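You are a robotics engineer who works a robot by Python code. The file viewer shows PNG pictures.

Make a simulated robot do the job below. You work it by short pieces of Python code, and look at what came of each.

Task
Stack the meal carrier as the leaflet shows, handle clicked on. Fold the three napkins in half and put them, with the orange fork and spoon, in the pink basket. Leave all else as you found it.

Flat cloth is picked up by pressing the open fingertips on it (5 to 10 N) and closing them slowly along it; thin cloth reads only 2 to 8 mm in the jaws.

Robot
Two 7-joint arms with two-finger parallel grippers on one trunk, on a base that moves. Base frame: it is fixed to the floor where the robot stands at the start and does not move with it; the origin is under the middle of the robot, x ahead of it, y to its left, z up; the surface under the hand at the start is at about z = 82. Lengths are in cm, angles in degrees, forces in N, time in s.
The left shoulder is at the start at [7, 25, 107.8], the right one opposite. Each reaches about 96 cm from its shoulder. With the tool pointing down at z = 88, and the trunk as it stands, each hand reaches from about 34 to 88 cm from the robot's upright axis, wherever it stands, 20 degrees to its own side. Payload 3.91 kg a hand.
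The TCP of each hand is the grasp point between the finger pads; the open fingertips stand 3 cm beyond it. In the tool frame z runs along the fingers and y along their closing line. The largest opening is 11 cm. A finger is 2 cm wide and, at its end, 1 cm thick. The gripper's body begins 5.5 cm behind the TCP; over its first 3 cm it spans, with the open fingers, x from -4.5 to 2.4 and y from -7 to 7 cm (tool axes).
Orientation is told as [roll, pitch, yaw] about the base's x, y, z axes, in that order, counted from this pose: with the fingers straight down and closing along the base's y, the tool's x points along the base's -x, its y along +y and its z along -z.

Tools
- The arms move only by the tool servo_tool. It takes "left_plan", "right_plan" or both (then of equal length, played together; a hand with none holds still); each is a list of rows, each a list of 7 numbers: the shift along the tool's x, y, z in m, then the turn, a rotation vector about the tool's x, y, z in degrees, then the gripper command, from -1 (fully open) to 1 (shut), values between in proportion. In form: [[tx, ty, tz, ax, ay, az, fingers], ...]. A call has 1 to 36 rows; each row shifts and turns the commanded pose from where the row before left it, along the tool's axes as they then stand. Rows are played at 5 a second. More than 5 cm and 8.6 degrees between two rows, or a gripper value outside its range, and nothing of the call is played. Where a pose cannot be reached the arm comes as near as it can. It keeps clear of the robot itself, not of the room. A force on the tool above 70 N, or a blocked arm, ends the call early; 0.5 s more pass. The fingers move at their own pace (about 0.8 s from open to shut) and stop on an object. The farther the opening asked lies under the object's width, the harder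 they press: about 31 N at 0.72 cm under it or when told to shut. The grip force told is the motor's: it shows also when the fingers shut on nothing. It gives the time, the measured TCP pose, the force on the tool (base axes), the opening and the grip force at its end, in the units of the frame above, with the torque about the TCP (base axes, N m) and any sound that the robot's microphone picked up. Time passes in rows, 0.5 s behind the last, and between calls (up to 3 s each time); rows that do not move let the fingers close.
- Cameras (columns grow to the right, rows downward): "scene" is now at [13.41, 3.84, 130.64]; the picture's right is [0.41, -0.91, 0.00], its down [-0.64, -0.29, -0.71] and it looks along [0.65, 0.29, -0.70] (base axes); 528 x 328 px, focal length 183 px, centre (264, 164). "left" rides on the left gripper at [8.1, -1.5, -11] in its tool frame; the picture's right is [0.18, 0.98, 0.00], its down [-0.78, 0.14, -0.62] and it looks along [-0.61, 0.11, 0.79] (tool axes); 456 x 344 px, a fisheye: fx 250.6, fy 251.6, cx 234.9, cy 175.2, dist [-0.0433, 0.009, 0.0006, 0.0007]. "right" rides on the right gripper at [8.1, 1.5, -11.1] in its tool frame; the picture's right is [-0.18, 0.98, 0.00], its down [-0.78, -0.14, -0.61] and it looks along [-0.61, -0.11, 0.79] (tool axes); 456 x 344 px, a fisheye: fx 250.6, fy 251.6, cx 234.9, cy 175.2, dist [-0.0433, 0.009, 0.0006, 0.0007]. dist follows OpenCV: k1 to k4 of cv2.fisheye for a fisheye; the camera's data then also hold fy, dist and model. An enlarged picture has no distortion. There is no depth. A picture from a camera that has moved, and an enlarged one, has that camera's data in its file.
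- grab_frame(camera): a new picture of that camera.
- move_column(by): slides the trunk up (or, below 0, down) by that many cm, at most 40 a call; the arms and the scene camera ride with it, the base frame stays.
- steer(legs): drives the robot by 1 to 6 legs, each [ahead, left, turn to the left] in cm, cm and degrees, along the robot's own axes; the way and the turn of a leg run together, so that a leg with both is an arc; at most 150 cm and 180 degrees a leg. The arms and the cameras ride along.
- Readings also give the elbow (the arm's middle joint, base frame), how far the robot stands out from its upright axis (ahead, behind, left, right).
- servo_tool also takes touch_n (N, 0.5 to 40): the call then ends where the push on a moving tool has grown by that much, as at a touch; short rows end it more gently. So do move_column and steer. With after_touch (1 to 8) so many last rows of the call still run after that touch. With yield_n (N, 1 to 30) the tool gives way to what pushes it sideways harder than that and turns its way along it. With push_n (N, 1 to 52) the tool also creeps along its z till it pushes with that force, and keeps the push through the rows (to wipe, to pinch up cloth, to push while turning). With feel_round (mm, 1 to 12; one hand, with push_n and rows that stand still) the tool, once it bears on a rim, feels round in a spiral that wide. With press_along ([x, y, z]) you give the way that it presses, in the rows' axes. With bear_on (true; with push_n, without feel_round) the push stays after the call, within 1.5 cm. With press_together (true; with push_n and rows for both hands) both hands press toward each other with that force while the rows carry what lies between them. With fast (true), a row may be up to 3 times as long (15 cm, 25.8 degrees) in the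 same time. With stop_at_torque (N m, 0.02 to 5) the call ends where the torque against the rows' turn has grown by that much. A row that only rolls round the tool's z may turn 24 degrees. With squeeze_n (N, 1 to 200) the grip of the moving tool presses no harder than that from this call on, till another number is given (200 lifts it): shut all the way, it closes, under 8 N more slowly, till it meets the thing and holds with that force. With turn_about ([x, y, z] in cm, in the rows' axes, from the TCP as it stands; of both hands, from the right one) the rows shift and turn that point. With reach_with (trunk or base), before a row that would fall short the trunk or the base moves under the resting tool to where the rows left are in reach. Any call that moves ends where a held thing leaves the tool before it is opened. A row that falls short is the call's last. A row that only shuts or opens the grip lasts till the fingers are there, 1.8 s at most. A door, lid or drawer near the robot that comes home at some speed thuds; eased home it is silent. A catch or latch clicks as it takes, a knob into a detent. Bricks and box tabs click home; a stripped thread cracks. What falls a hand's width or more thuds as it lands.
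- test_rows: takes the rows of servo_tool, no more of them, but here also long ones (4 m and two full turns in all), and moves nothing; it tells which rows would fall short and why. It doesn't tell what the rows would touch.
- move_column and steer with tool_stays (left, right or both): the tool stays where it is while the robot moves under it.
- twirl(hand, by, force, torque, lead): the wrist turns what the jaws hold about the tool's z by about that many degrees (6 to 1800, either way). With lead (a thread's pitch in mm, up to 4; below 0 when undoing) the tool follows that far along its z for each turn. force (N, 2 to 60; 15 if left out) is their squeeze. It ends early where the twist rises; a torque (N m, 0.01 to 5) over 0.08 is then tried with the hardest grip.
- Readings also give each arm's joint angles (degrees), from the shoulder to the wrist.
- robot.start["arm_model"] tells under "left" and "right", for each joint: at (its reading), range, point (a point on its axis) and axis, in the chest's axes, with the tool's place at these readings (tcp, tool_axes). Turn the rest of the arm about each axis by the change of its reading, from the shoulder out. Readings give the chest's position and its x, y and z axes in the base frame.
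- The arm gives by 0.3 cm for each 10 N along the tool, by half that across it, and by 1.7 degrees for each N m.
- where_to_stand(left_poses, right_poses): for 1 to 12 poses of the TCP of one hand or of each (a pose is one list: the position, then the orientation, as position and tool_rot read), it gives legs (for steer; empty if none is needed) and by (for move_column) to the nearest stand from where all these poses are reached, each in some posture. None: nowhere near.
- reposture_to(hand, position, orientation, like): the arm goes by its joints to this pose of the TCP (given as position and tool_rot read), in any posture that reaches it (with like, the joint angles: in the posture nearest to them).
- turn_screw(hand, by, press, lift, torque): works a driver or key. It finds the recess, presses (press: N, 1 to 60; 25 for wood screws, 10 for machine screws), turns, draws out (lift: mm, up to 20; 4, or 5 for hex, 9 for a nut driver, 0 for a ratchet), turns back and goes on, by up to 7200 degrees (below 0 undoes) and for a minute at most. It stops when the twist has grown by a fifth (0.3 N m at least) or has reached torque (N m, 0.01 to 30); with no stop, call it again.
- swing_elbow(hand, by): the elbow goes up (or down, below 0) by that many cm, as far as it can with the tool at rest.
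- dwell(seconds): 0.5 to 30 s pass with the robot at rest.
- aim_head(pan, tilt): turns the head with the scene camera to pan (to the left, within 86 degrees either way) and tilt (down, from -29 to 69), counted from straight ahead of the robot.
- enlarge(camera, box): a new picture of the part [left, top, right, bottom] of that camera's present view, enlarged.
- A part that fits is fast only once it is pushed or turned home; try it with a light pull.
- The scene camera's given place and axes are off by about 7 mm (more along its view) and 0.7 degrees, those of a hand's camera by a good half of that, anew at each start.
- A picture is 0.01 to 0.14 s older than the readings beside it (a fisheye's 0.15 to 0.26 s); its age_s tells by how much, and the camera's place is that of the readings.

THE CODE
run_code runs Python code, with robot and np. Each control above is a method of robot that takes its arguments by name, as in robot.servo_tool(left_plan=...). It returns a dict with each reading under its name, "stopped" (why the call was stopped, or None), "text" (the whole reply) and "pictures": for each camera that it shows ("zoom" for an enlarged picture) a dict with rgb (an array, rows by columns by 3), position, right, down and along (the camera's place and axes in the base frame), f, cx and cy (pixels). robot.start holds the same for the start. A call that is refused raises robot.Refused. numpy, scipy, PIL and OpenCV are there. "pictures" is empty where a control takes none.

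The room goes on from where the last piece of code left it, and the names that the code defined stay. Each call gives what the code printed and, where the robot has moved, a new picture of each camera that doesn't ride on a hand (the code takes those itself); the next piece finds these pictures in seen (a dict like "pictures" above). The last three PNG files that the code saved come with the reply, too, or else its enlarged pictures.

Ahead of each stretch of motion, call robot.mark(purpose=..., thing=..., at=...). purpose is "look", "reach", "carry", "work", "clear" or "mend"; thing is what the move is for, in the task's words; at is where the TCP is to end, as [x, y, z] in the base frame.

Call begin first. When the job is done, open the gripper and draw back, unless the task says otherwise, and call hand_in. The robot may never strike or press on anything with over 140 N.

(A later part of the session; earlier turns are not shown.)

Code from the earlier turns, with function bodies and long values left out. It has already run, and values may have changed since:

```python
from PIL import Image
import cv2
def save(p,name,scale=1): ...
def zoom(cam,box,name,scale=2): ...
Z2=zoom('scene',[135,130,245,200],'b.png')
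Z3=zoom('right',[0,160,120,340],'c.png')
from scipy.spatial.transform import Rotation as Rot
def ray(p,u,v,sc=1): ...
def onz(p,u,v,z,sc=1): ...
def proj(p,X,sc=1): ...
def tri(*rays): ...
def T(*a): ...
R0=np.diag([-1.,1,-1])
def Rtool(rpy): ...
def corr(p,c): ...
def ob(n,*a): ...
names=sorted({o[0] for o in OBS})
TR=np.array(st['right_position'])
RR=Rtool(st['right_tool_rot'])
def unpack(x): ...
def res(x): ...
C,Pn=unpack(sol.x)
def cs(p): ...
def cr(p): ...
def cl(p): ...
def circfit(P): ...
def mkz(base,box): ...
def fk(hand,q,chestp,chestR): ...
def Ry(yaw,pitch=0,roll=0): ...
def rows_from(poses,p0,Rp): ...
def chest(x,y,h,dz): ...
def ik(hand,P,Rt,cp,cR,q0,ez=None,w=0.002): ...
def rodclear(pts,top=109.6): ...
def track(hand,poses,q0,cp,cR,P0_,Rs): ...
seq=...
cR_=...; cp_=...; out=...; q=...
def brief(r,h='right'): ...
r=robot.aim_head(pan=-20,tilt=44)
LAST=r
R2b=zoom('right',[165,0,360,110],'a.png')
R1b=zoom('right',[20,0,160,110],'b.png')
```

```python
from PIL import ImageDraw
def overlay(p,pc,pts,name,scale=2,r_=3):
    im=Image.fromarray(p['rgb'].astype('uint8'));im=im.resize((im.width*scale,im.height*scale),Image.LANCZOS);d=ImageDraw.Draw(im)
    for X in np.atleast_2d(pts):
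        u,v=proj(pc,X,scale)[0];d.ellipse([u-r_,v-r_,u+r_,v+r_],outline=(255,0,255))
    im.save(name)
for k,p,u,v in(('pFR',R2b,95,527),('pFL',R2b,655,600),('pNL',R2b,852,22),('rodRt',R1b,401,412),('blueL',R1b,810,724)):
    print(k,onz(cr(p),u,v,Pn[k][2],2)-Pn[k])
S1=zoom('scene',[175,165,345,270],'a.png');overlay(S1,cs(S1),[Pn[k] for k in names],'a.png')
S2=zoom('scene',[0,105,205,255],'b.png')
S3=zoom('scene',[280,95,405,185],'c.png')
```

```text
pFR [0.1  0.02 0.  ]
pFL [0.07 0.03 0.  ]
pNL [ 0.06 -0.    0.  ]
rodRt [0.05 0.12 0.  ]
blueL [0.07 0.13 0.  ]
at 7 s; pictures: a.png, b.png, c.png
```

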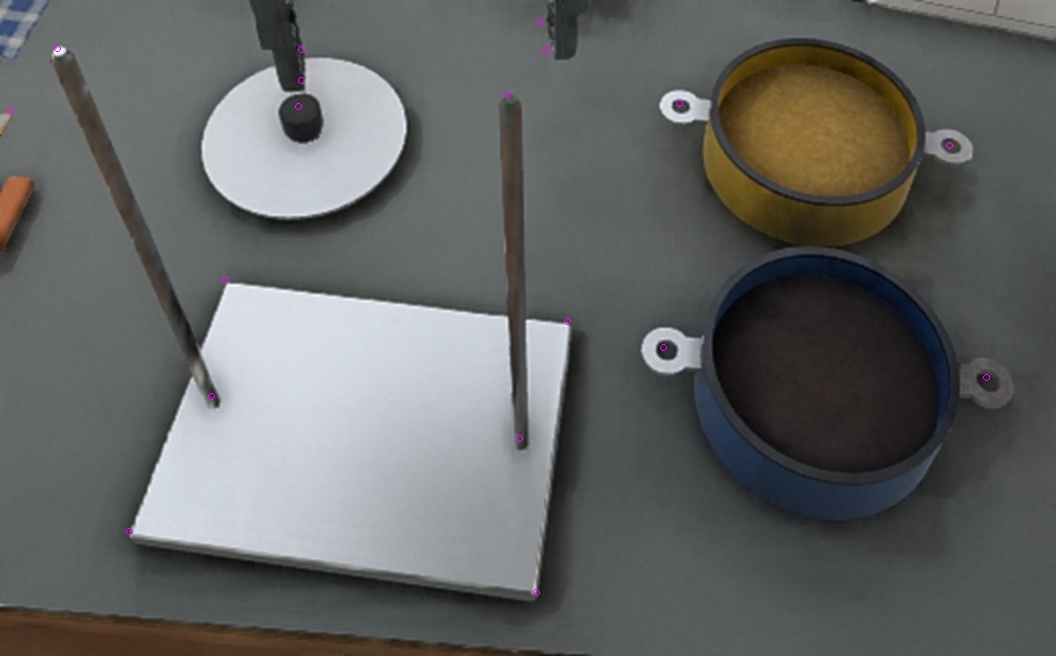

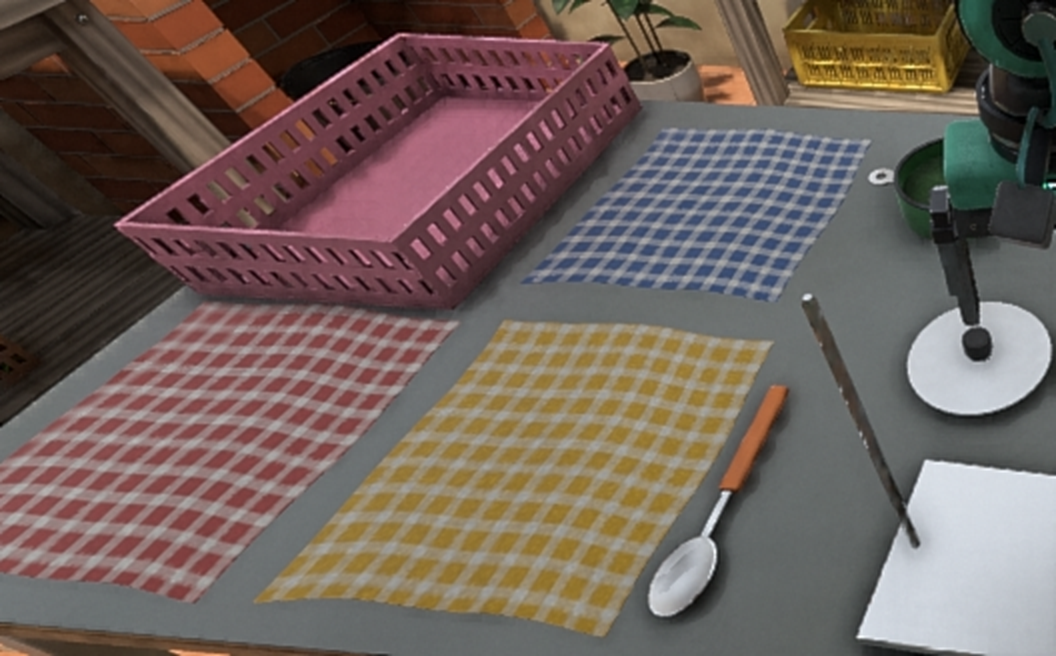

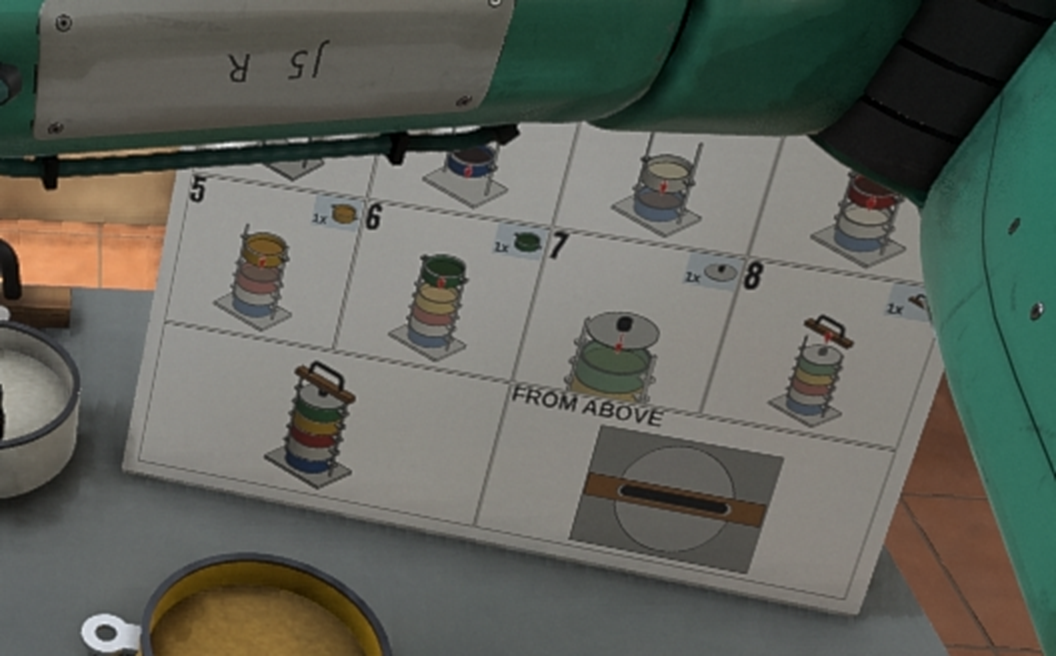

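```python
from scipy.interpolate import PchipInterpolator
def gcmd(w): return float(np.clip(1-2*w/11,-1,1))
GR={'left':-1.,'right':-1.}
def pose(h,r=None):
    r=r or LAST;return np.array(r[h+'_position'],float),np.array(r[h+'_tool_rot'],float)
def dense(h,wps,start=None):
    p,e=start if start is not None else pose(h)
    e=np.array(e,float)
    K=[np.r_[p,e,GR[h]]]
    for w in wps:
        e_=np.array(w[1],float) if np.ndim(w[1]) else np.array([0,0,w[1]],float)
        K.append(np.r_[w[0],e_,w[2] if len(w)>2 else K[-1][6]])
    K=np.array(K);K[0,5]+=360*np.round((K[1,5]-K[0,5])/360)
    d=np.diff(K,axis=0);L=np.maximum(np.maximum(np.linalg.norm(d[:,:3],axis=1),np.linalg.norm(d[:,3:6],axis=1)*.55),.05)
    s=np.r_[0,np.cumsum(L)]
    return PchipInterpolator(s,K,axis=0)(np.linspace(0,s[-1],600))
def timing(Ds,v=4.0,w=7.5,a=1.3,n=None):
    c=np.max([np.maximum(np.linalg.norm(np.diff(D[:,:3],axis=0),axis=1),np.linalg.norm(np.diff(D[:,3:6],axis=0),axis=1)*v/w) for D in Ds],axis=0)+1e-6
    s=np.r_[0,np.cumsum(c)];sm=(s[1:]+s[:-1])/2
    vel=np.minimum(v,np.sqrt(2*a*np.minimum(sm,s[-1]-sm)))
    t=np.r_[0,np.cumsum(c/vel)];N=n or max(1,int(np.ceil(t[-1])))
    idx=np.interp(np.linspace(0,t[-1],N+1),t,np.arange(len(t)))
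    return [np.array([np.interp(idx,np.arange(len(t)),D[:,k]) for k in range(7)]).T for D in Ds]
def torows(K):
    return rows_from([(k[:3],Rtool(k[3:6]),float(np.clip(k[6],-1,1))) for k in K[1:]],K[0,:3],Rtool(K[0,3:6]))
CMD={}
def go(right=None,left=None,v=4.0,w=7.5,a=1.3,hold=0,test=False,usecmd=False,quiet=False,**kw):
    global LAST
    hs=[(h,x) for h,x in(('left',left),('right',right)) if x is not None]
    Ks=timing([dense(h,x,CMD.get(h) if usecmd else None) for h,x in hs],v,w,a)
    plans={h+'_plan':torows(K)+[[0,0,0,0,0,0,float(K[-1,6])]]*hold for (h,x),K in zip(hs,Ks)}
    n=len(next(iter(plans.values())))
    assert n<=36,n
    tr=robot.test_rows(**plans)
    if test or 'every row is in reach' not in tr['text']:
        print(n,'rows',tr['text']);return None
    r=robot.servo_tool(**plans,**kw);LAST=r
    for (h,x),K in zip(hs,Ks):
        GR[h]=float(K[-1,6]);CMD[h]=(K[-1,:3].copy(),K[-1,3:6].copy()) if not r['stopped'] else pose(h)
    if not quiet: print(n,'rows');brief(r,'both' if len(hs)==2 else hs[0][0])
    return r
def potgrip(eA,eB,side):
    c=(np.array(eA[:2])+eB[:2])/2;d=np.array(eA[:2])-eB[:2];d/=np.linalg.norm(d);n=np.array([d[1],-d[0]])*side
    return c,c+6.14*n,np.degrees(np.arctan2(n[1],n[0]))-90
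c,gB,yB=potgrip(Pn['blueL']+[.07,.1,0],Pn['blueR']+[.07,.1,0],1);print(c,gB,yB)
robot.mark(purpose='reach',thing='blue pot',at=[*gB,87.9])
r=go(right=[([57,-9,103.5],-45,0.0),([*gB,94],yB,gcmd(2.0))])
print(r['pictures'].keys())
HB=robot.grab_frame(camera='right')['pictures']['right'];save(HB,'a.png',2)
B1=zoom('right',[40,0,260,200],'b.png')
```

```text
[ 47.62 -15.36] [ 53.53 -17.02] -105.74938054073458
17 rows
t 11.1 stop None
right [53.45, -17.12, 93.88] [-0.2, 0.1, -105.6] F [0.1, 0.1, 0.2] M [-0.02, 0.01, 0.0] w 2.02 0.1 q [90.6, 67.6, -99.3, 131.4, -95.6, 83.1, -0.4] el [41.19, -52.0, 117.51]
base [7.07, 4.09, 9.9] chest [7.23, 4.21, 117.63] ["right joints allow a turn about the tool's z of: [170.0, -170.0]"]
dict_keys([])
at 11 s; pictures: scene, a.png, b.png
```

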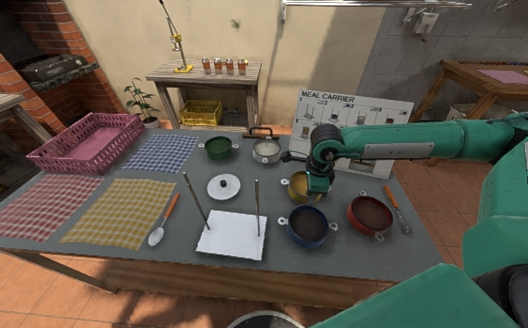

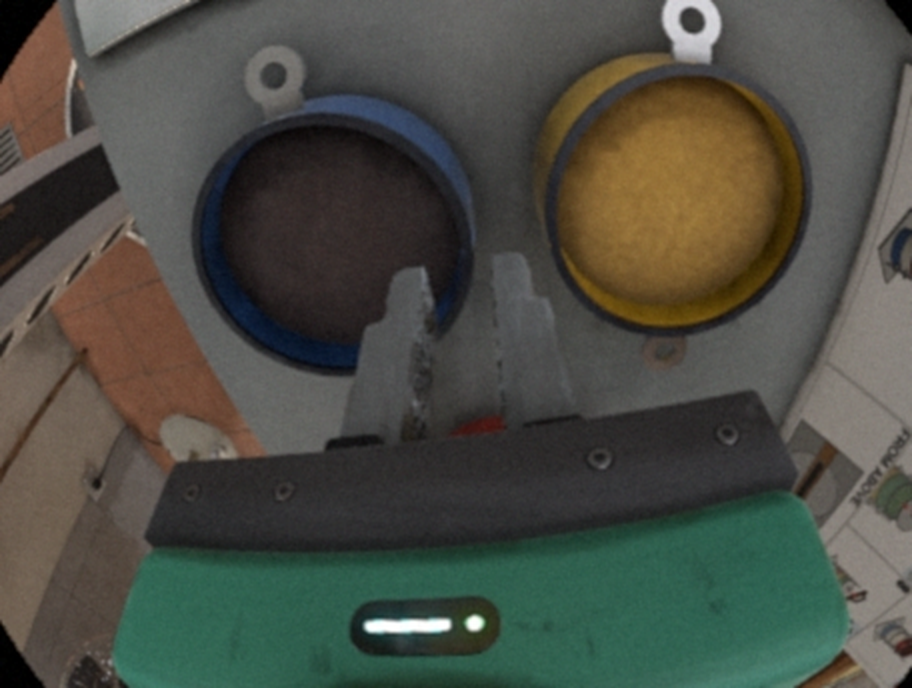

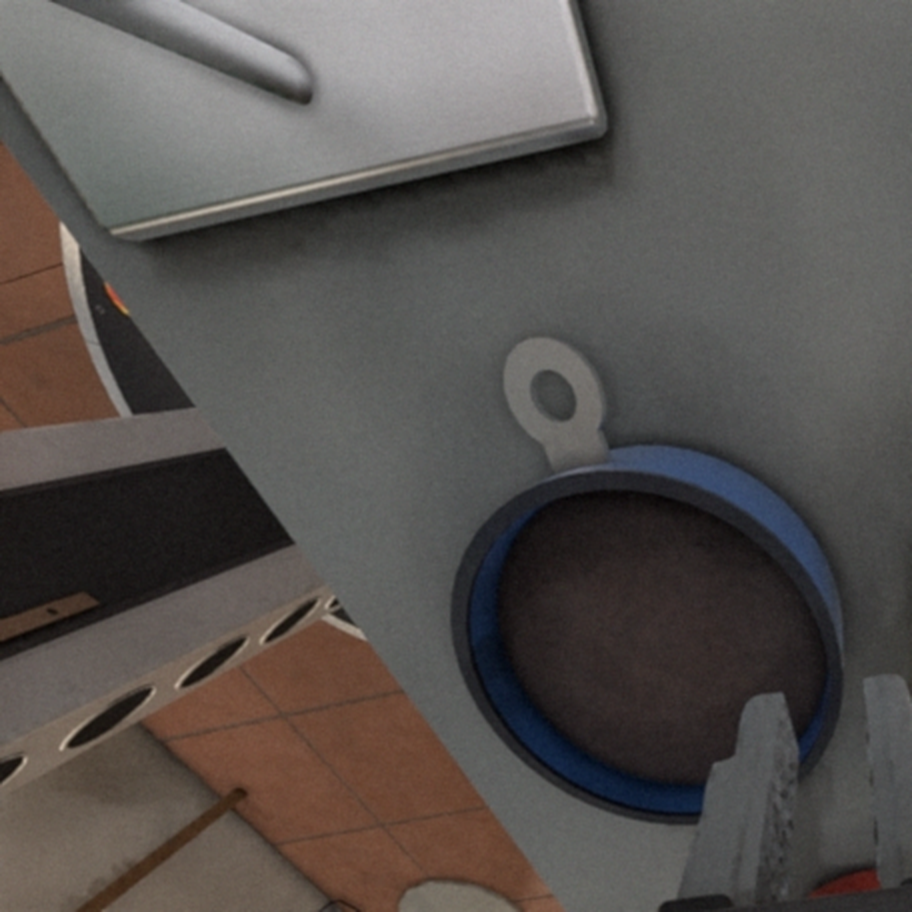

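```python
def top(pc,z,c,half,ppc=50,yaw=0,grid=1,name=None,marks=(),circs=()):
    # picture of plane z: up = direction yaw, left = yaw+90
    hx,hy=(half,half) if np.isscalar(half) else half
    W,H=int(2*hy*ppc),int(2*hx*ppc);ca,sa=np.cos(np.radians(yaw)),np.sin(np.radians(yaw))
    f=lambda u,v:np.stack([c[0]+(hx-v/ppc)*ca-(hy-u/ppc)*sa,c[1]+(hx-v/ppc)*sa+(hy-u/ppc)*ca,z+0*u],-1)
    def g(X):
        d=np.array(X[:2])-np.array(c[:2]);return ((hy-(-d[0]*sa+d[1]*ca))*ppc,(hx-(d[0]*ca+d[1]*sa))*ppc)
    uu,vv=np.meshgrid(np.arange(W)+.5,np.arange(H)+.5)
    m=(proj(pc,f(uu,vv).reshape(-1,3))-.5).reshape(H,W,2).astype('float32')
    a=cv2.remap(pc['rgb'].astype('uint8'),m[...,0],m[...,1],cv2.INTER_CUBIC)
    im=Image.fromarray(a);d=ImageDraw.Draw(im)
    for X in marks:
        u,v=g(X);d.line([u-6,v,u+6,v],fill=(255,0,255));d.line([u,v-6,u,v+6],fill=(255,0,255))
    for X,rad in circs:
        u,v=g(X);d.ellipse([u-rad*ppc,v-rad*ppc,u+rad*ppc,v+rad*ppc],outline=(0,255,255))
    if name: im.save(name)
    return (lambda u,v:f(np.array(float(u)),np.array(float(v)))),a,im
pts=[(452,620),(470,540),(520,493),(600,469),(700,486),(780,540),(843,680),(480,730),(560,790),(660,823)]
for z_ in(86.3,86.5,86.7):print(z_,circfit([onz(cr(B1),u,v,z_,2) for u,v in pts]))
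print('ear',onz(cr(B1),553,395,85.6,2),'pFR',onz(cr(B1),596,119,82.75,2),'pNR',onz(cr(B1),111,231,82.75,2))
print('yel ears',onz(cr(HB),692,20,85.6,2),onz(cr(HB),665,352,85.6,2))
S4=zoom('scene',[195,115,295,175],'a.png')
S5=zoom('scene',[285,85,420,170],'b.png')
S6=zoom('scene',[335,175,425,245],'c.png')
```

```text
86.3 (array([ 47.42, -15.65]), np.float64(6.51109070183633))
86.5 (array([ 47.52, -15.58]), np.float64(6.440103754304381))
86.7 (array([ 47.63, -15.52]), np.float64(6.369116806772239))
ear [49.85 -7.77 85.6 ] pFR [53.7  -3.54 82.75] pNR [40.64  0.56 82.75]
yel ears [ 65.38 -12.55  85.6 ] [ 59.75 -27.63  85.6 ]
at 11 s; pictures: a.png, b.png, c.png
```

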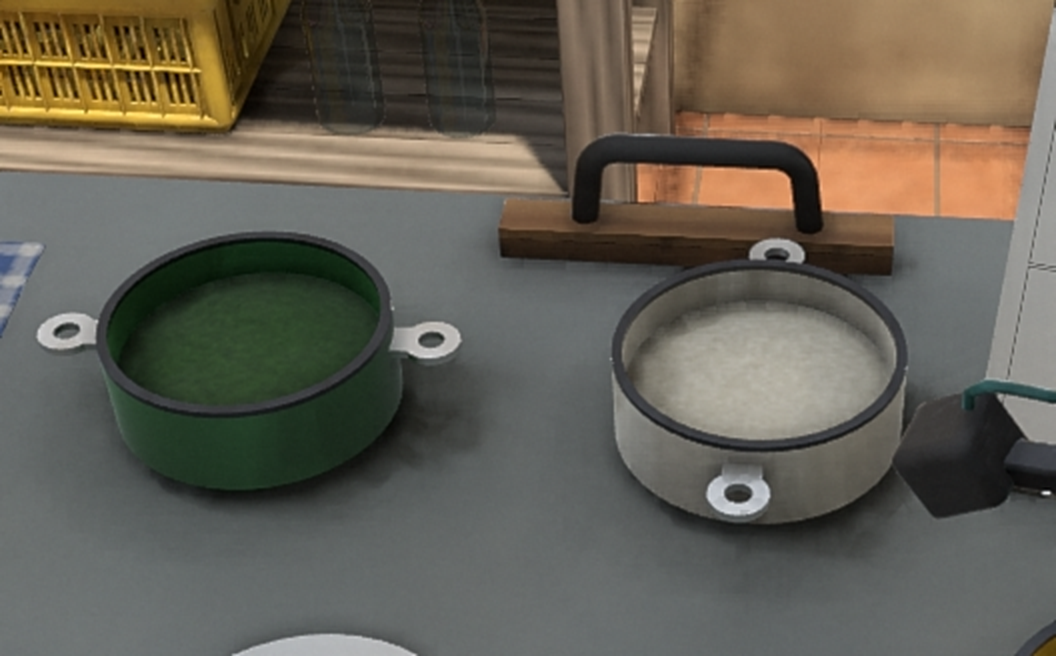

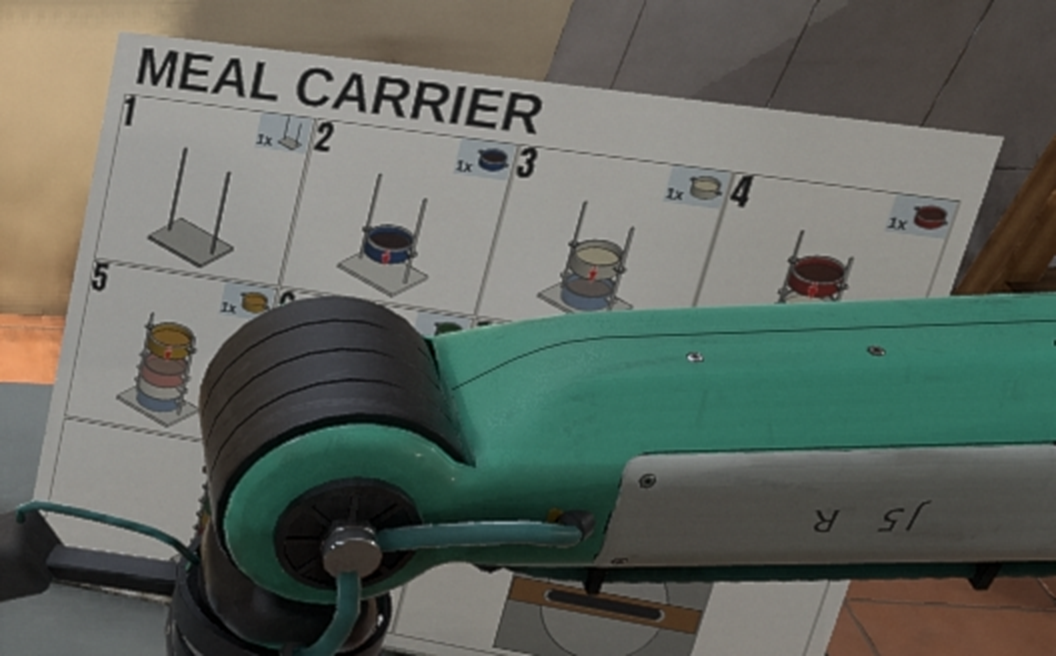

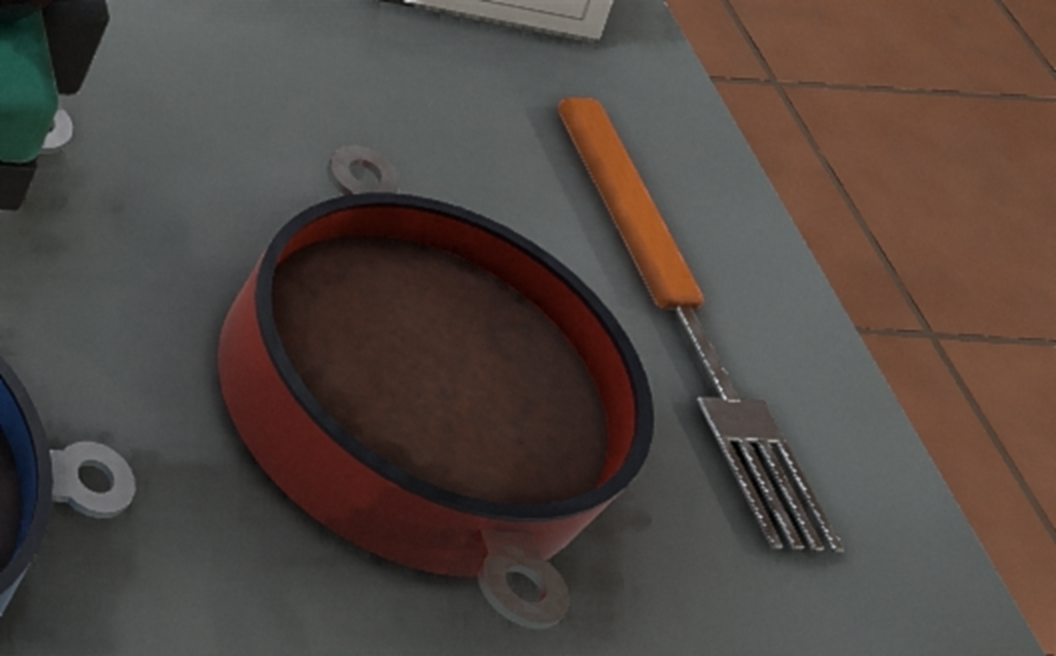

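```python
for z_ in (84.2,84.4,84.6,84.8,85):
    print(z_,[round(float(np.linalg.norm(onz(cr(B1),u,v,z_,2)[:2]-[47.55,-15.57])),2) for u,v in[(497,620),(530,715),(600,768),(690,786)]])
print('inner rim',[round(float(np.linalg.norm(onz(cr(B1),u,v,86.55,2)[:2]-[47.55,-15.57])),2) for u,v in[(468,620),(510,738),(600,798),(690,814),(620,490)]])
print('leaflet top',T((cs(S5),119,33),(cs(S5),119.1,33))[1] if 0 else '')
for n,u,v in(('greenL',66,331),('greenR',431,340),('whiteN',738,493),('whiteF',776,254)):print(n,onz(cs(S4),u,v,85.6,2))
for n,u,v in(('redF',364,171),('redN',523,587),('blueR',93,477)):print(n,onz(cs(S6),u,v,85.6,2))
print('bar',onz(cs(S4),500,256,81.9,2),onz(cs(S4),892,274,81.9,2))
print(T((cs(S4),500,256),(cs(Z2),539,221)),T((cs(S4),892,274),(cs(Z2),905,198)))
a_=onz(cs(S1),868,2,81.9,2);print('leaflet corners',onz(cs(S3),122,468,81.9,2),onz(cs(S3),858,614,81.9,2))
print('leaflet top left vs right top',T((cs(S5),1004,137),(cr(Z3),0,416)))
```

```text
84.2 [5.98, 6.47, 6.44, 6.18]
84.4 [5.88, 6.32, 6.27, 6.02]
84.6 [5.78, 6.16, 6.09, 5.87]
84.8 [5.69, 6.01, 5.92, 5.72]
85 [5.6, 5.85, 5.75, 5.56]
inner rim [5.8, 5.96, 5.79, 5.79, 5.91]
leaflet top 
greenL [93.02 20.06 85.6 ]
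greenR [89.7   4.28 85.6 ]
whiteN [77.84 -7.28 85.6 ]
whiteF [ 93.33 -11.83  85.6 ]
redF [ 55.13 -38.92  85.6 ]
redN [ 39.39 -35.    85.6 ]
blueR [ 45.19 -23.17  85.6 ]
bar [100.35   0.59  81.9 ] [ 95.69 -18.13  81.9 ]
(array([99.25,  0.58, 82.75]), [0.06, 0.06]) (array([ 94.45, -17.77,  82.87]), [0.0, 0.0])
leaflet corners [ 81.   -18.01  81.9 ] [ 62.24 -56.04  81.9 ]
leaflet top left vs right top (array([ 76.51, -63.44, 107.9 ]), [0.19, 0.19])
at 11 s; pictures: none, as the robot has not moved
```

```python
def grip(h,g,n=1,**kw):
    global LAST
    r=robot.servo_tool(**{h+'_plan':[[0,0,0,0,0,0,float(g)]]*n},**kw);LAST=r;GR[h]=float(g);brief(r,h);return r
r=go(right=[([53.45,-17.22,88.05],-105.9)],usecmd=True,touch_n=5)
if not r['stopped']:
    r=grip('right',1,2)
    B2=zoom('right',[40,0,260,200],'a.png')
    S7=zoom('scene',[270,190,350,255],'b.png')
```

```text
5 rows
t 14.5 stop None
right [53.34, -17.33, 88.02] [-0.1, 0.0, -105.5] F [0.2, 0.0, 0.0] M [0.0, 0.04, 0.0] w 2.02 0.0 q [85.1, 66.5, -103.8, 129.5, -103.4, 77.1, 0.1] el [41.71, -51.6, 115.71]
base [7.07, 4.09, 9.9] chest [7.25, 4.21, 117.73] ["right joints allow a turn about the tool's z of: [170.0, -170.0]"]
t 15.2 stop None
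right [53.37, -17.28, 88.05] [-0.1, 0.0, -106.2] F [0.3, 0.4, 0.2] M [-0.05, -0.12, -0.1] w 0.51 30.5 q [85.1, 66.4, -103.7, 129.5, -103.4, 77.2, 0.9] el [41.79, -51.59, 115.7]
base [7.07, 4.09, 9.9] chest [7.26, 4.22, 117.73] ["right joints allow a turn about the tool's z of: [170.0, -170.0]"]
at 15 s; pictures: scene, a.png, b.png
```

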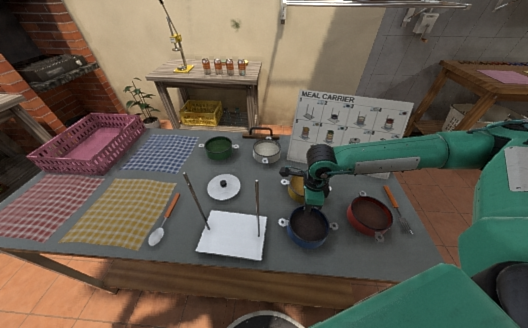

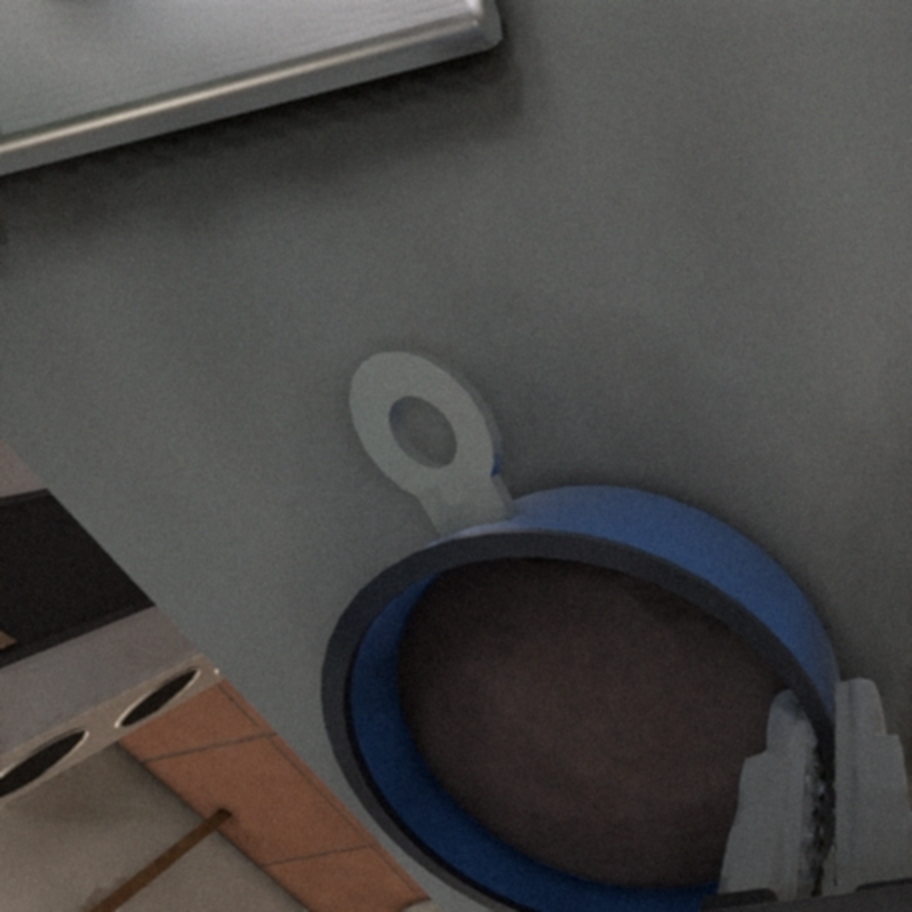

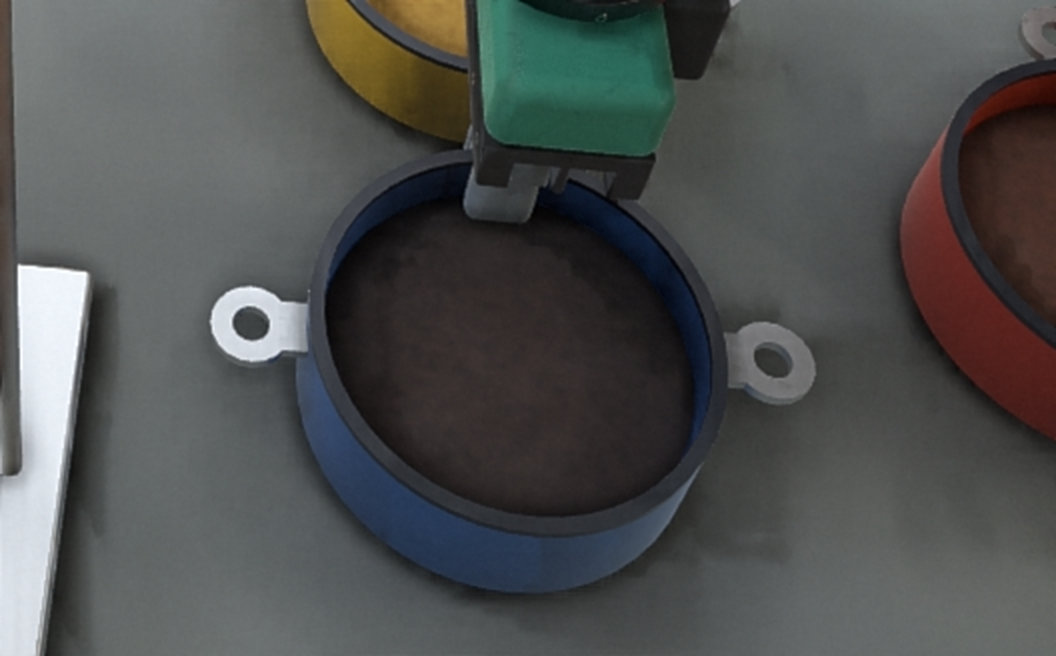

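```python
robot.mark(purpose='carry',thing='blue pot',at=[55.8,6.0,88.9])
GB=LAST
p,e=pose('right')
r=go(right=[(p+[0,0,3],e)],a=0.6)
B3=zoom('right',[40,0,260,200],'a.png')
S8=zoom('scene',[270,190,350,255],'b.png')
```

```text
5 rows
t 16.5 stop None
right [53.34, -17.28, 91.07] [0.1, 0.1, -106.0] F [-0.1, -0.1, -3.2] M [-0.04, -0.22, 0.0] w 0.51 30.9 q [87.6, 67.4, -101.2, 131.0, -99.8, 80.4, 0.5] el [41.3, -51.89, 116.6]
base [7.07, 4.09, 9.9] chest [7.27, 4.21, 117.72] ["right joints allow a turn about the tool's z of: [170.0, -170.0]"]
at 17 s; pictures: scene, a.png, b.png
```

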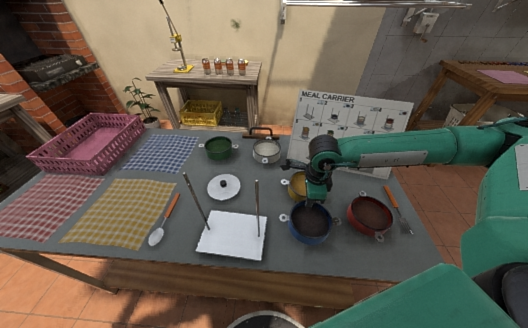

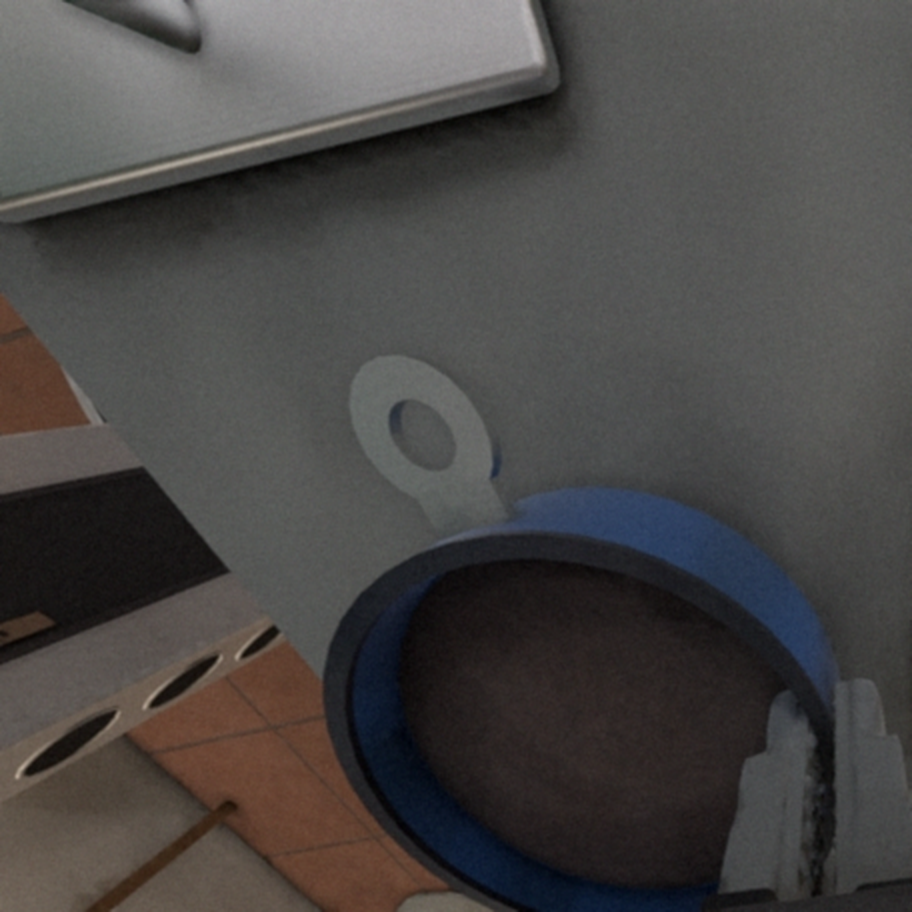

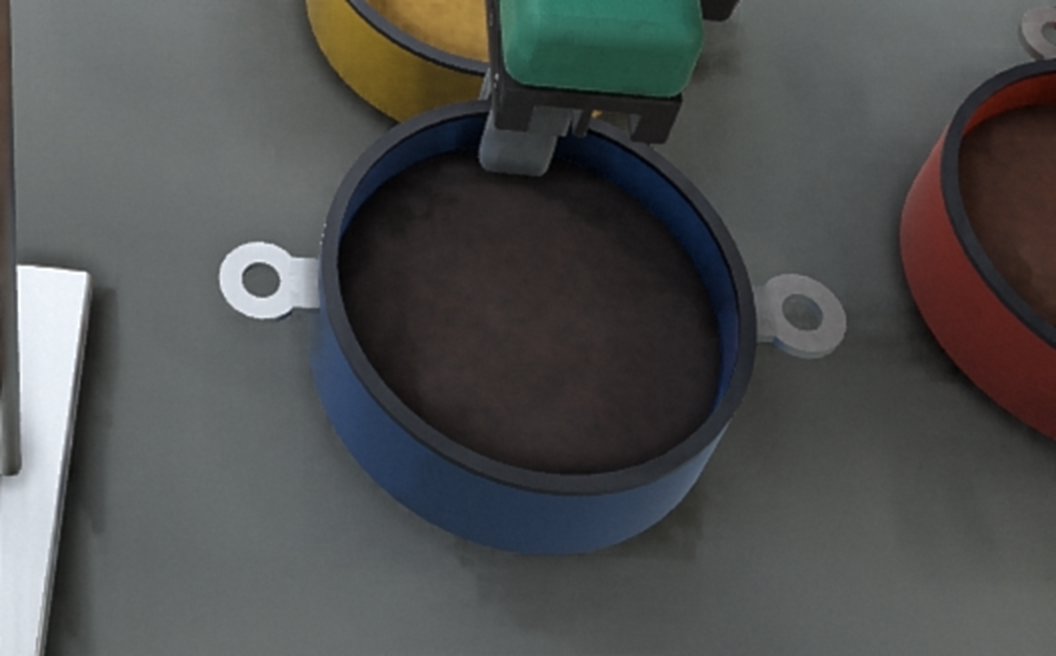

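```python
def intool(X,r,h='right'):
    p,e=pose(h,r);return Rtool(e).T@(np.array(X)-p)
eL=onz(cr(B2),423,432,85.6,2);print(eL,intool(eL,GB))
cc,rr=circfit([onz(cr(B2),u,v,86.55,2) for u,v in[(322,690),(345,610),(420,548),(520,530),(640,550),(760,620),(360,810),(440,880)]]);print(cc,rr,intool([*cc,86.55],GB))
a_,b_=onz(cs(S7),250,323,85.6,2),onz(cs(S7),773,360,85.6,2);print(a_,b_,intool(a_,GB),intool(b_,GB))
def place_pose(eA,eB,rA,rB):
    # tool-frame ears (xy) -> TCP xy and yaw that put them on world points rA,rB
    a=(R0@np.r_[eA[:2],0])[:2];b=(R0@np.r_[eB[:2],0])[:2]
    yaw=np.degrees(np.arctan2(*(rA-rB)[::-1])-np.arctan2(*(a-b)[::-1]));yaw=(yaw+180)%360-180
    Rz=Rot.from_euler('z',yaw,degrees=True).as_matrix()[:2,:2]
    return (rA+rB)/2-Rz@((a+b)/2),yaw
RODS=[np.array([47.58,0.22]),np.array([52.44,15.66])]
print(place_pose([8.1,-6.1],[-8.1,-6.1],RODS[1],RODS[0]))
```

```text
[49.56 -7.87 85.6 ] [ 7.97 -6.28  2.46]
[ 47.54 -15.82] 6.484563509251362 [-0.22 -6.    1.51]
[49.22 -7.81 85.6 ] [ 45.27 -23.45  85.6 ] [ 7.94 -6.62  2.46] [-8.18 -6.05  2.46]
(array([55.83,  6.11]), np.float64(-107.4722732946687))
at 17 s; pictures: none, as the robot has not moved
```

```python
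xy,yaw=place_pose([7.95,-6.33],[-8.23,-5.77],RODS[1],RODS[0]);print(xy,yaw)
p,e=pose('right')
r=go(right=[([53.6,-17.0,110],-106.5),([54.2,-12,118.3],-107.5),([*(xy-[0.2,2]),118.3],yaw),([*xy,113.4],yaw)],v=3.2,a=0.9,hold=1)
B4=zoom('right',[40,0,260,200],'a.png')
S9=zoom('scene',[165,135,285,215],'b.png')
```

```text
[55.76  6.06] -109.45452508568621
21 rows
t 21.7 stop None
right [55.77, 6.01, 113.46] [-0.1, 0.1, -109.2] F [0.0, -0.1, -3.5] M [-0.06, -0.21, 0.0] w 0.51 30.6 q [109.7, 29.5, -89.7, 110.4, -70.5, 93.1, 20.6] el [54.49, -31.2, 129.8]
base [7.07, 4.09, 9.9] chest [7.32, 4.33, 117.7] ["right joints allow a turn about the tool's z of: [190.0, -190.0]"]
at 22 s; pictures: scene, a.png, b.png
```

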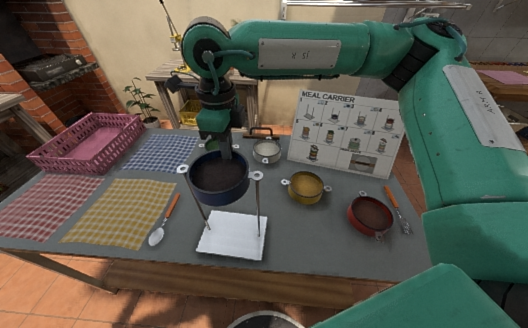

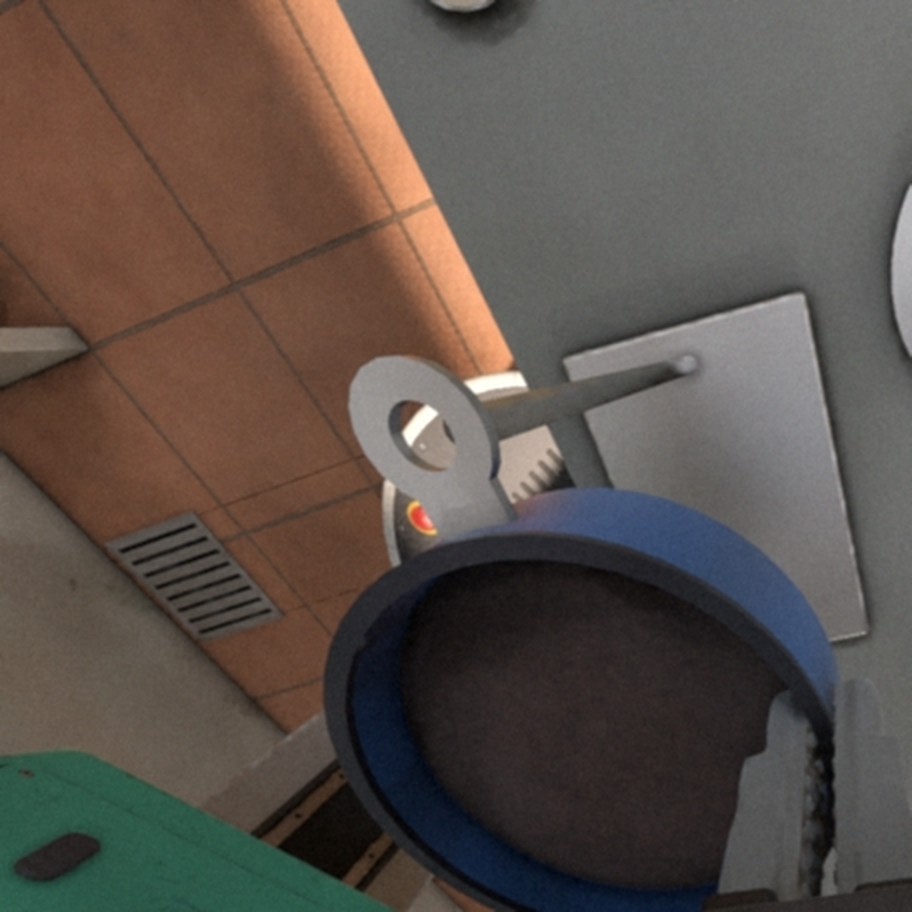

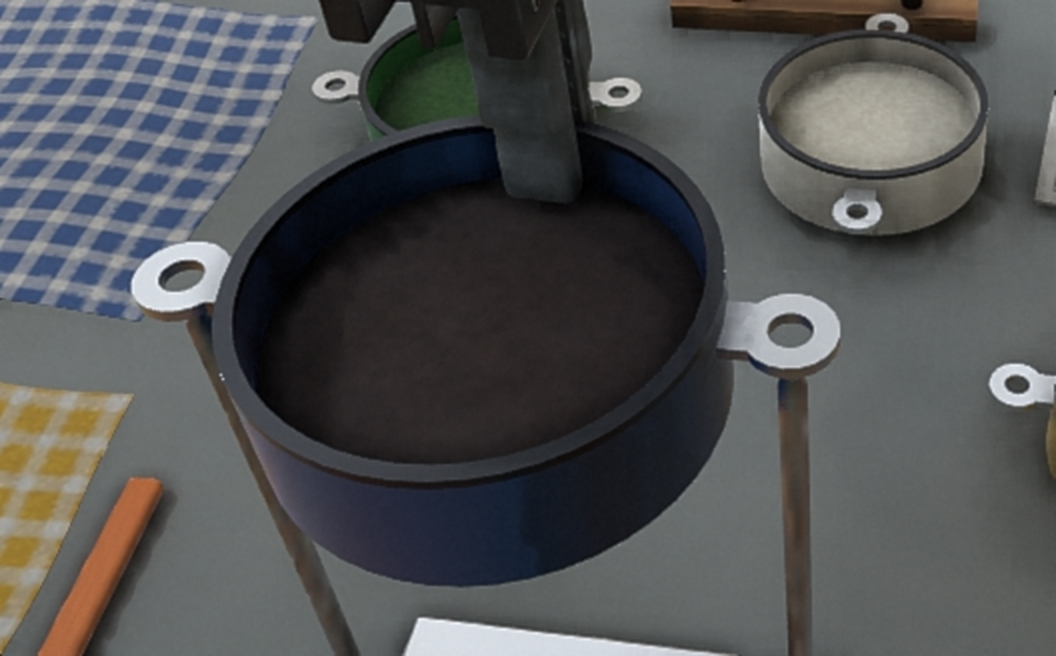

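```python
B5=zoom('right',[115,40,175,100],'a.png')
print('hand: earL',onz(cr(B4),422,435,110.96,2))
print('hand: pNL',onz(cr(B4),565,358,82.75,2)-Pn['pNL'],'pFL',onz(cr(B4),803,294,82.75,2)-Pn['pFL'],'pFR',onz(cr(B4),866,636,82.75,2)-Pn['pFR'],'rodLb',onz(cr(B4),686,365,82.75,2))
for z_ in(110.8,110.96,111.1):
    a_,b_=onz(cs(S9),183,276,z_,2),onz(cs(S9),790,329,z_,2);print('scene ears',a_,b_,np.linalg.norm(a_-b_))
for z_ in(109.4,109.57,109.7):
    a_,b_=onz(cs(S1),59,51,z_,2),onz(cs(S1),510,99,z_,2);print('scene tips',a_,b_,np.linalg.norm(a_-b_))
print('scene rod bases',onz(cs(S1),213,402,82.75,2),onz(cs(S1),521,444,82.75,2))
print(T((cs(S9),183,276),(cr(B4),422,435)))
```

```text
hand: earL [ 52.37  15.6  110.96]
hand: pNL [-0.13  0.09  0.12] pFL [-0.22 -0.02  0.04] pFR [-0.44 -0.14  0.03] rodLb [51.84 15.77 82.75]
scene ears [ 52.36  15.53 110.8 ] [ 47.82   0.07 110.8 ] 16.10786216095292
scene ears [ 52.19  15.46 110.96] [ 47.68   0.09 110.96] 16.01746177754179
scene ears [ 52.04  15.4  111.1 ] [ 47.56   0.1  111.1 ] 15.938361442057044
scene tips [ 52.36  15.58 109.4 ] [ 47.45   0.09 109.4 ] 16.239416588364815
scene tips [ 52.19  15.5  109.57] [ 47.31   0.11 109.57] 16.14699126032389
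scene tips [ 52.06  15.45 109.7 ] [ 47.2    0.12 109.7 ] 16.07631306829258
scene rod bases [52.17 15.56 82.75] [47.25  0.15 82.75]
(array([ 52.32,  15.57, 110.84]), [0.05, 0.05])
at 22 s; pictures: a.png
```

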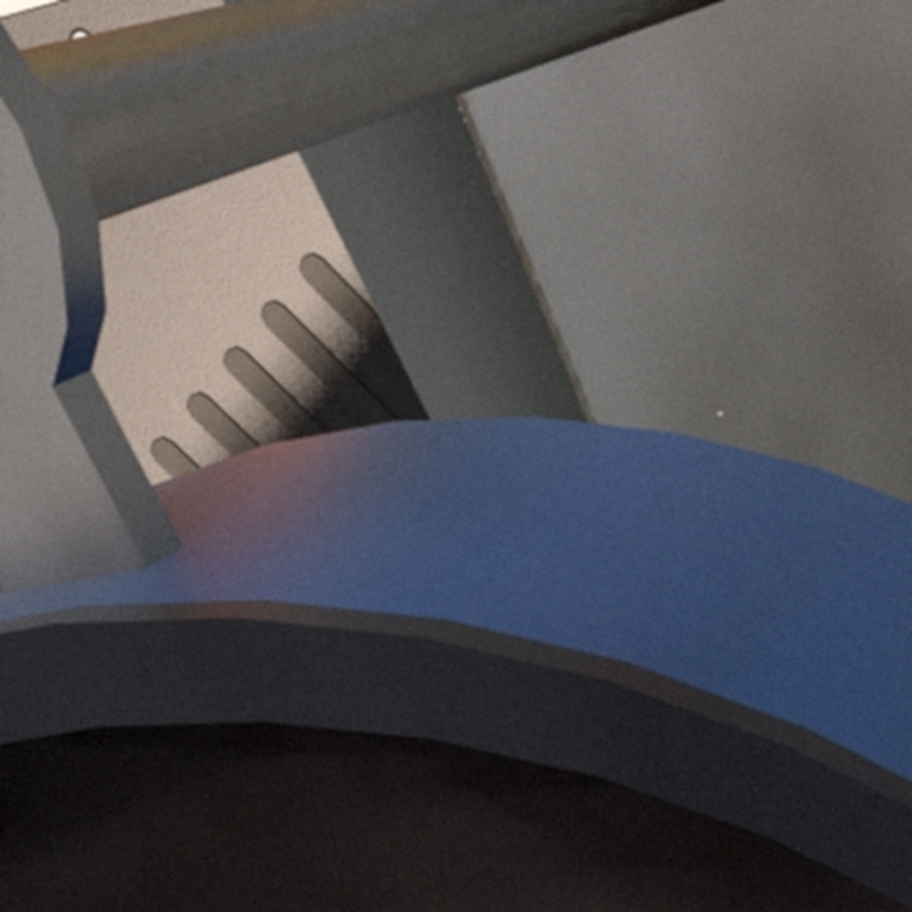

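```python
print(onz(cr(B4),457,432,109.57,2))
r=go(right=[([55.55,5.97,113.0],-110.3),([55.55,5.97,109.5],-110.3)],a=0.6,touch_n=3,hold=0)
B6=zoom('right',[85,10,145,70],'a.png')
S10=zoom('scene',[165,145,285,225],'b.png')
```

```text
[ 52.25  15.53 109.57]
6 rows
t 24.0 stop None
right [55.49, 5.92, 109.42] [0.1, -0.2, -110.3] F [0.1, -0.2, -3.9] M [-0.05, -0.17, 0.01] w 0.51 31.1 q [106.7, 29.8, -92.0, 112.9, -74.4, 90.4, 23.1] el [55.0, -31.31, 127.89]
base [7.07, 4.09, 9.9] chest [7.32, 4.33, 117.7] ["right joints allow a turn about the tool's z of: [180.0, -190.0]"]
at 24 s; pictures: scene, a.png, b.png
```

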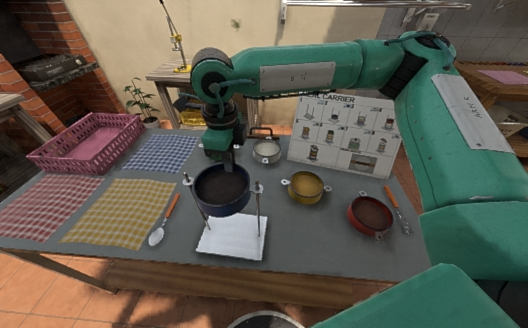

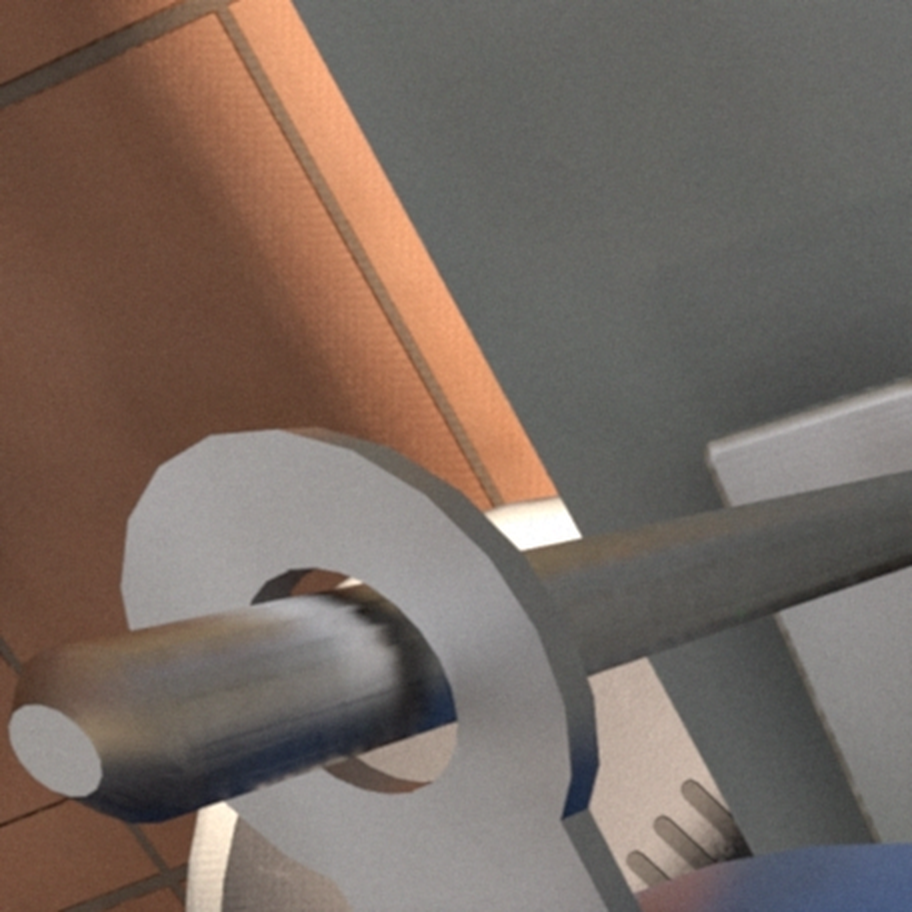

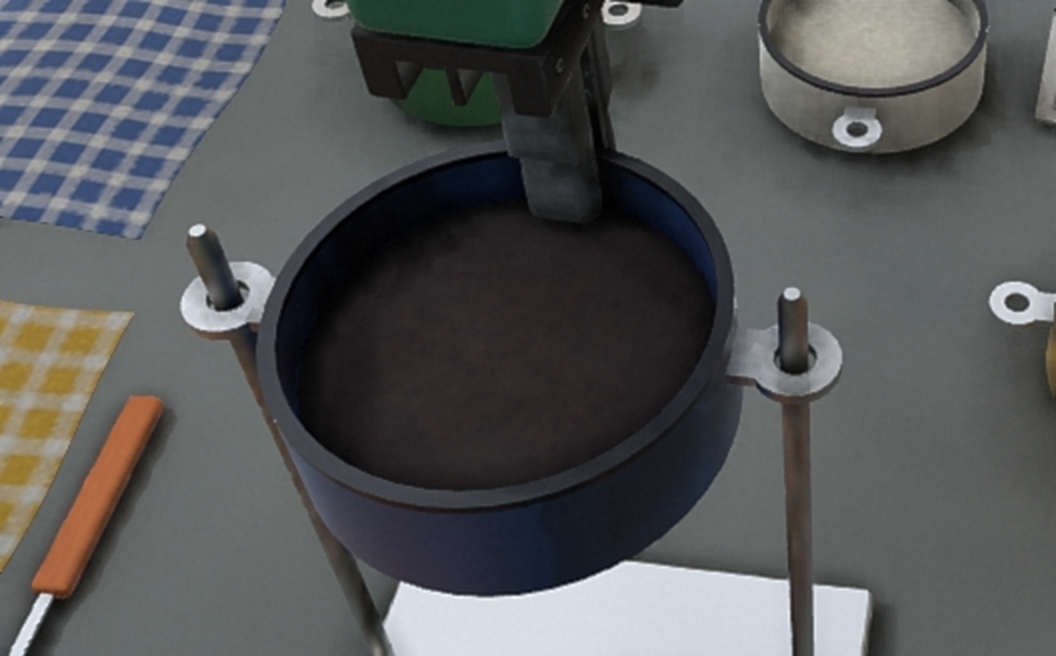

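```python
r=go(right=[([55.55,5.97,90.0],-110.3)],v=2.5,a=0.8,touch_n=4)
if not r['stopped']:
    r=go(right=[([55.55,5.97,88.5],-110.3)],v=0.25,a=0.3,touch_n=2.5)
S11=zoom('scene',[175,165,295,265],'a.png')
B7=zoom('right',[40,0,260,200],'b.png')
```

```text
11 rows
t 32.2 stop None
right [55.47, 6.09, 90.01] [0.1, -0.1, -110.2] F [0.3, -0.9, -3.3] M [-0.03, -0.22, 0.08] w 0.51 31.0 q [91.3, 28.3, -104.7, 113.8, -95.0, 76.7, 26.1] el [56.79, -30.11, 117.9]
base [7.07, 4.09, 9.9] chest [7.33, 4.33, 117.56] ["right joints allow a turn about the tool's z of: [150.0, -190.0]"]
7 rows
t 33.7 stop stopped in row 5 (right hand): the force on the tool changed by as much as was asked; the commanded pose now lies on the row's line, as far along as the tool got
right [55.53, 5.99, 89.3] [-0.2, 0.3, -110.3] F [0.1, 0.0, -3.1] M [-0.1, -0.17, 0.02] w 0.51 31.1 q [90.5, 28.6, -105.0, 113.5, -95.7, 76.0, 25.8] el [56.71, -30.2, 117.4]
base [7.07, 4.09, 9.9] chest [7.32, 4.33, 117.55] ["right joints allow a turn about the tool's z of: [150.0, -190.0]", "stopped in row 5 (right hand): the force on the tool changed by as much as was asked; the commanded pose now lies on the row's line, as far along as the tool got"]
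at 34 s; pictures: scene, a.png, b.png
```

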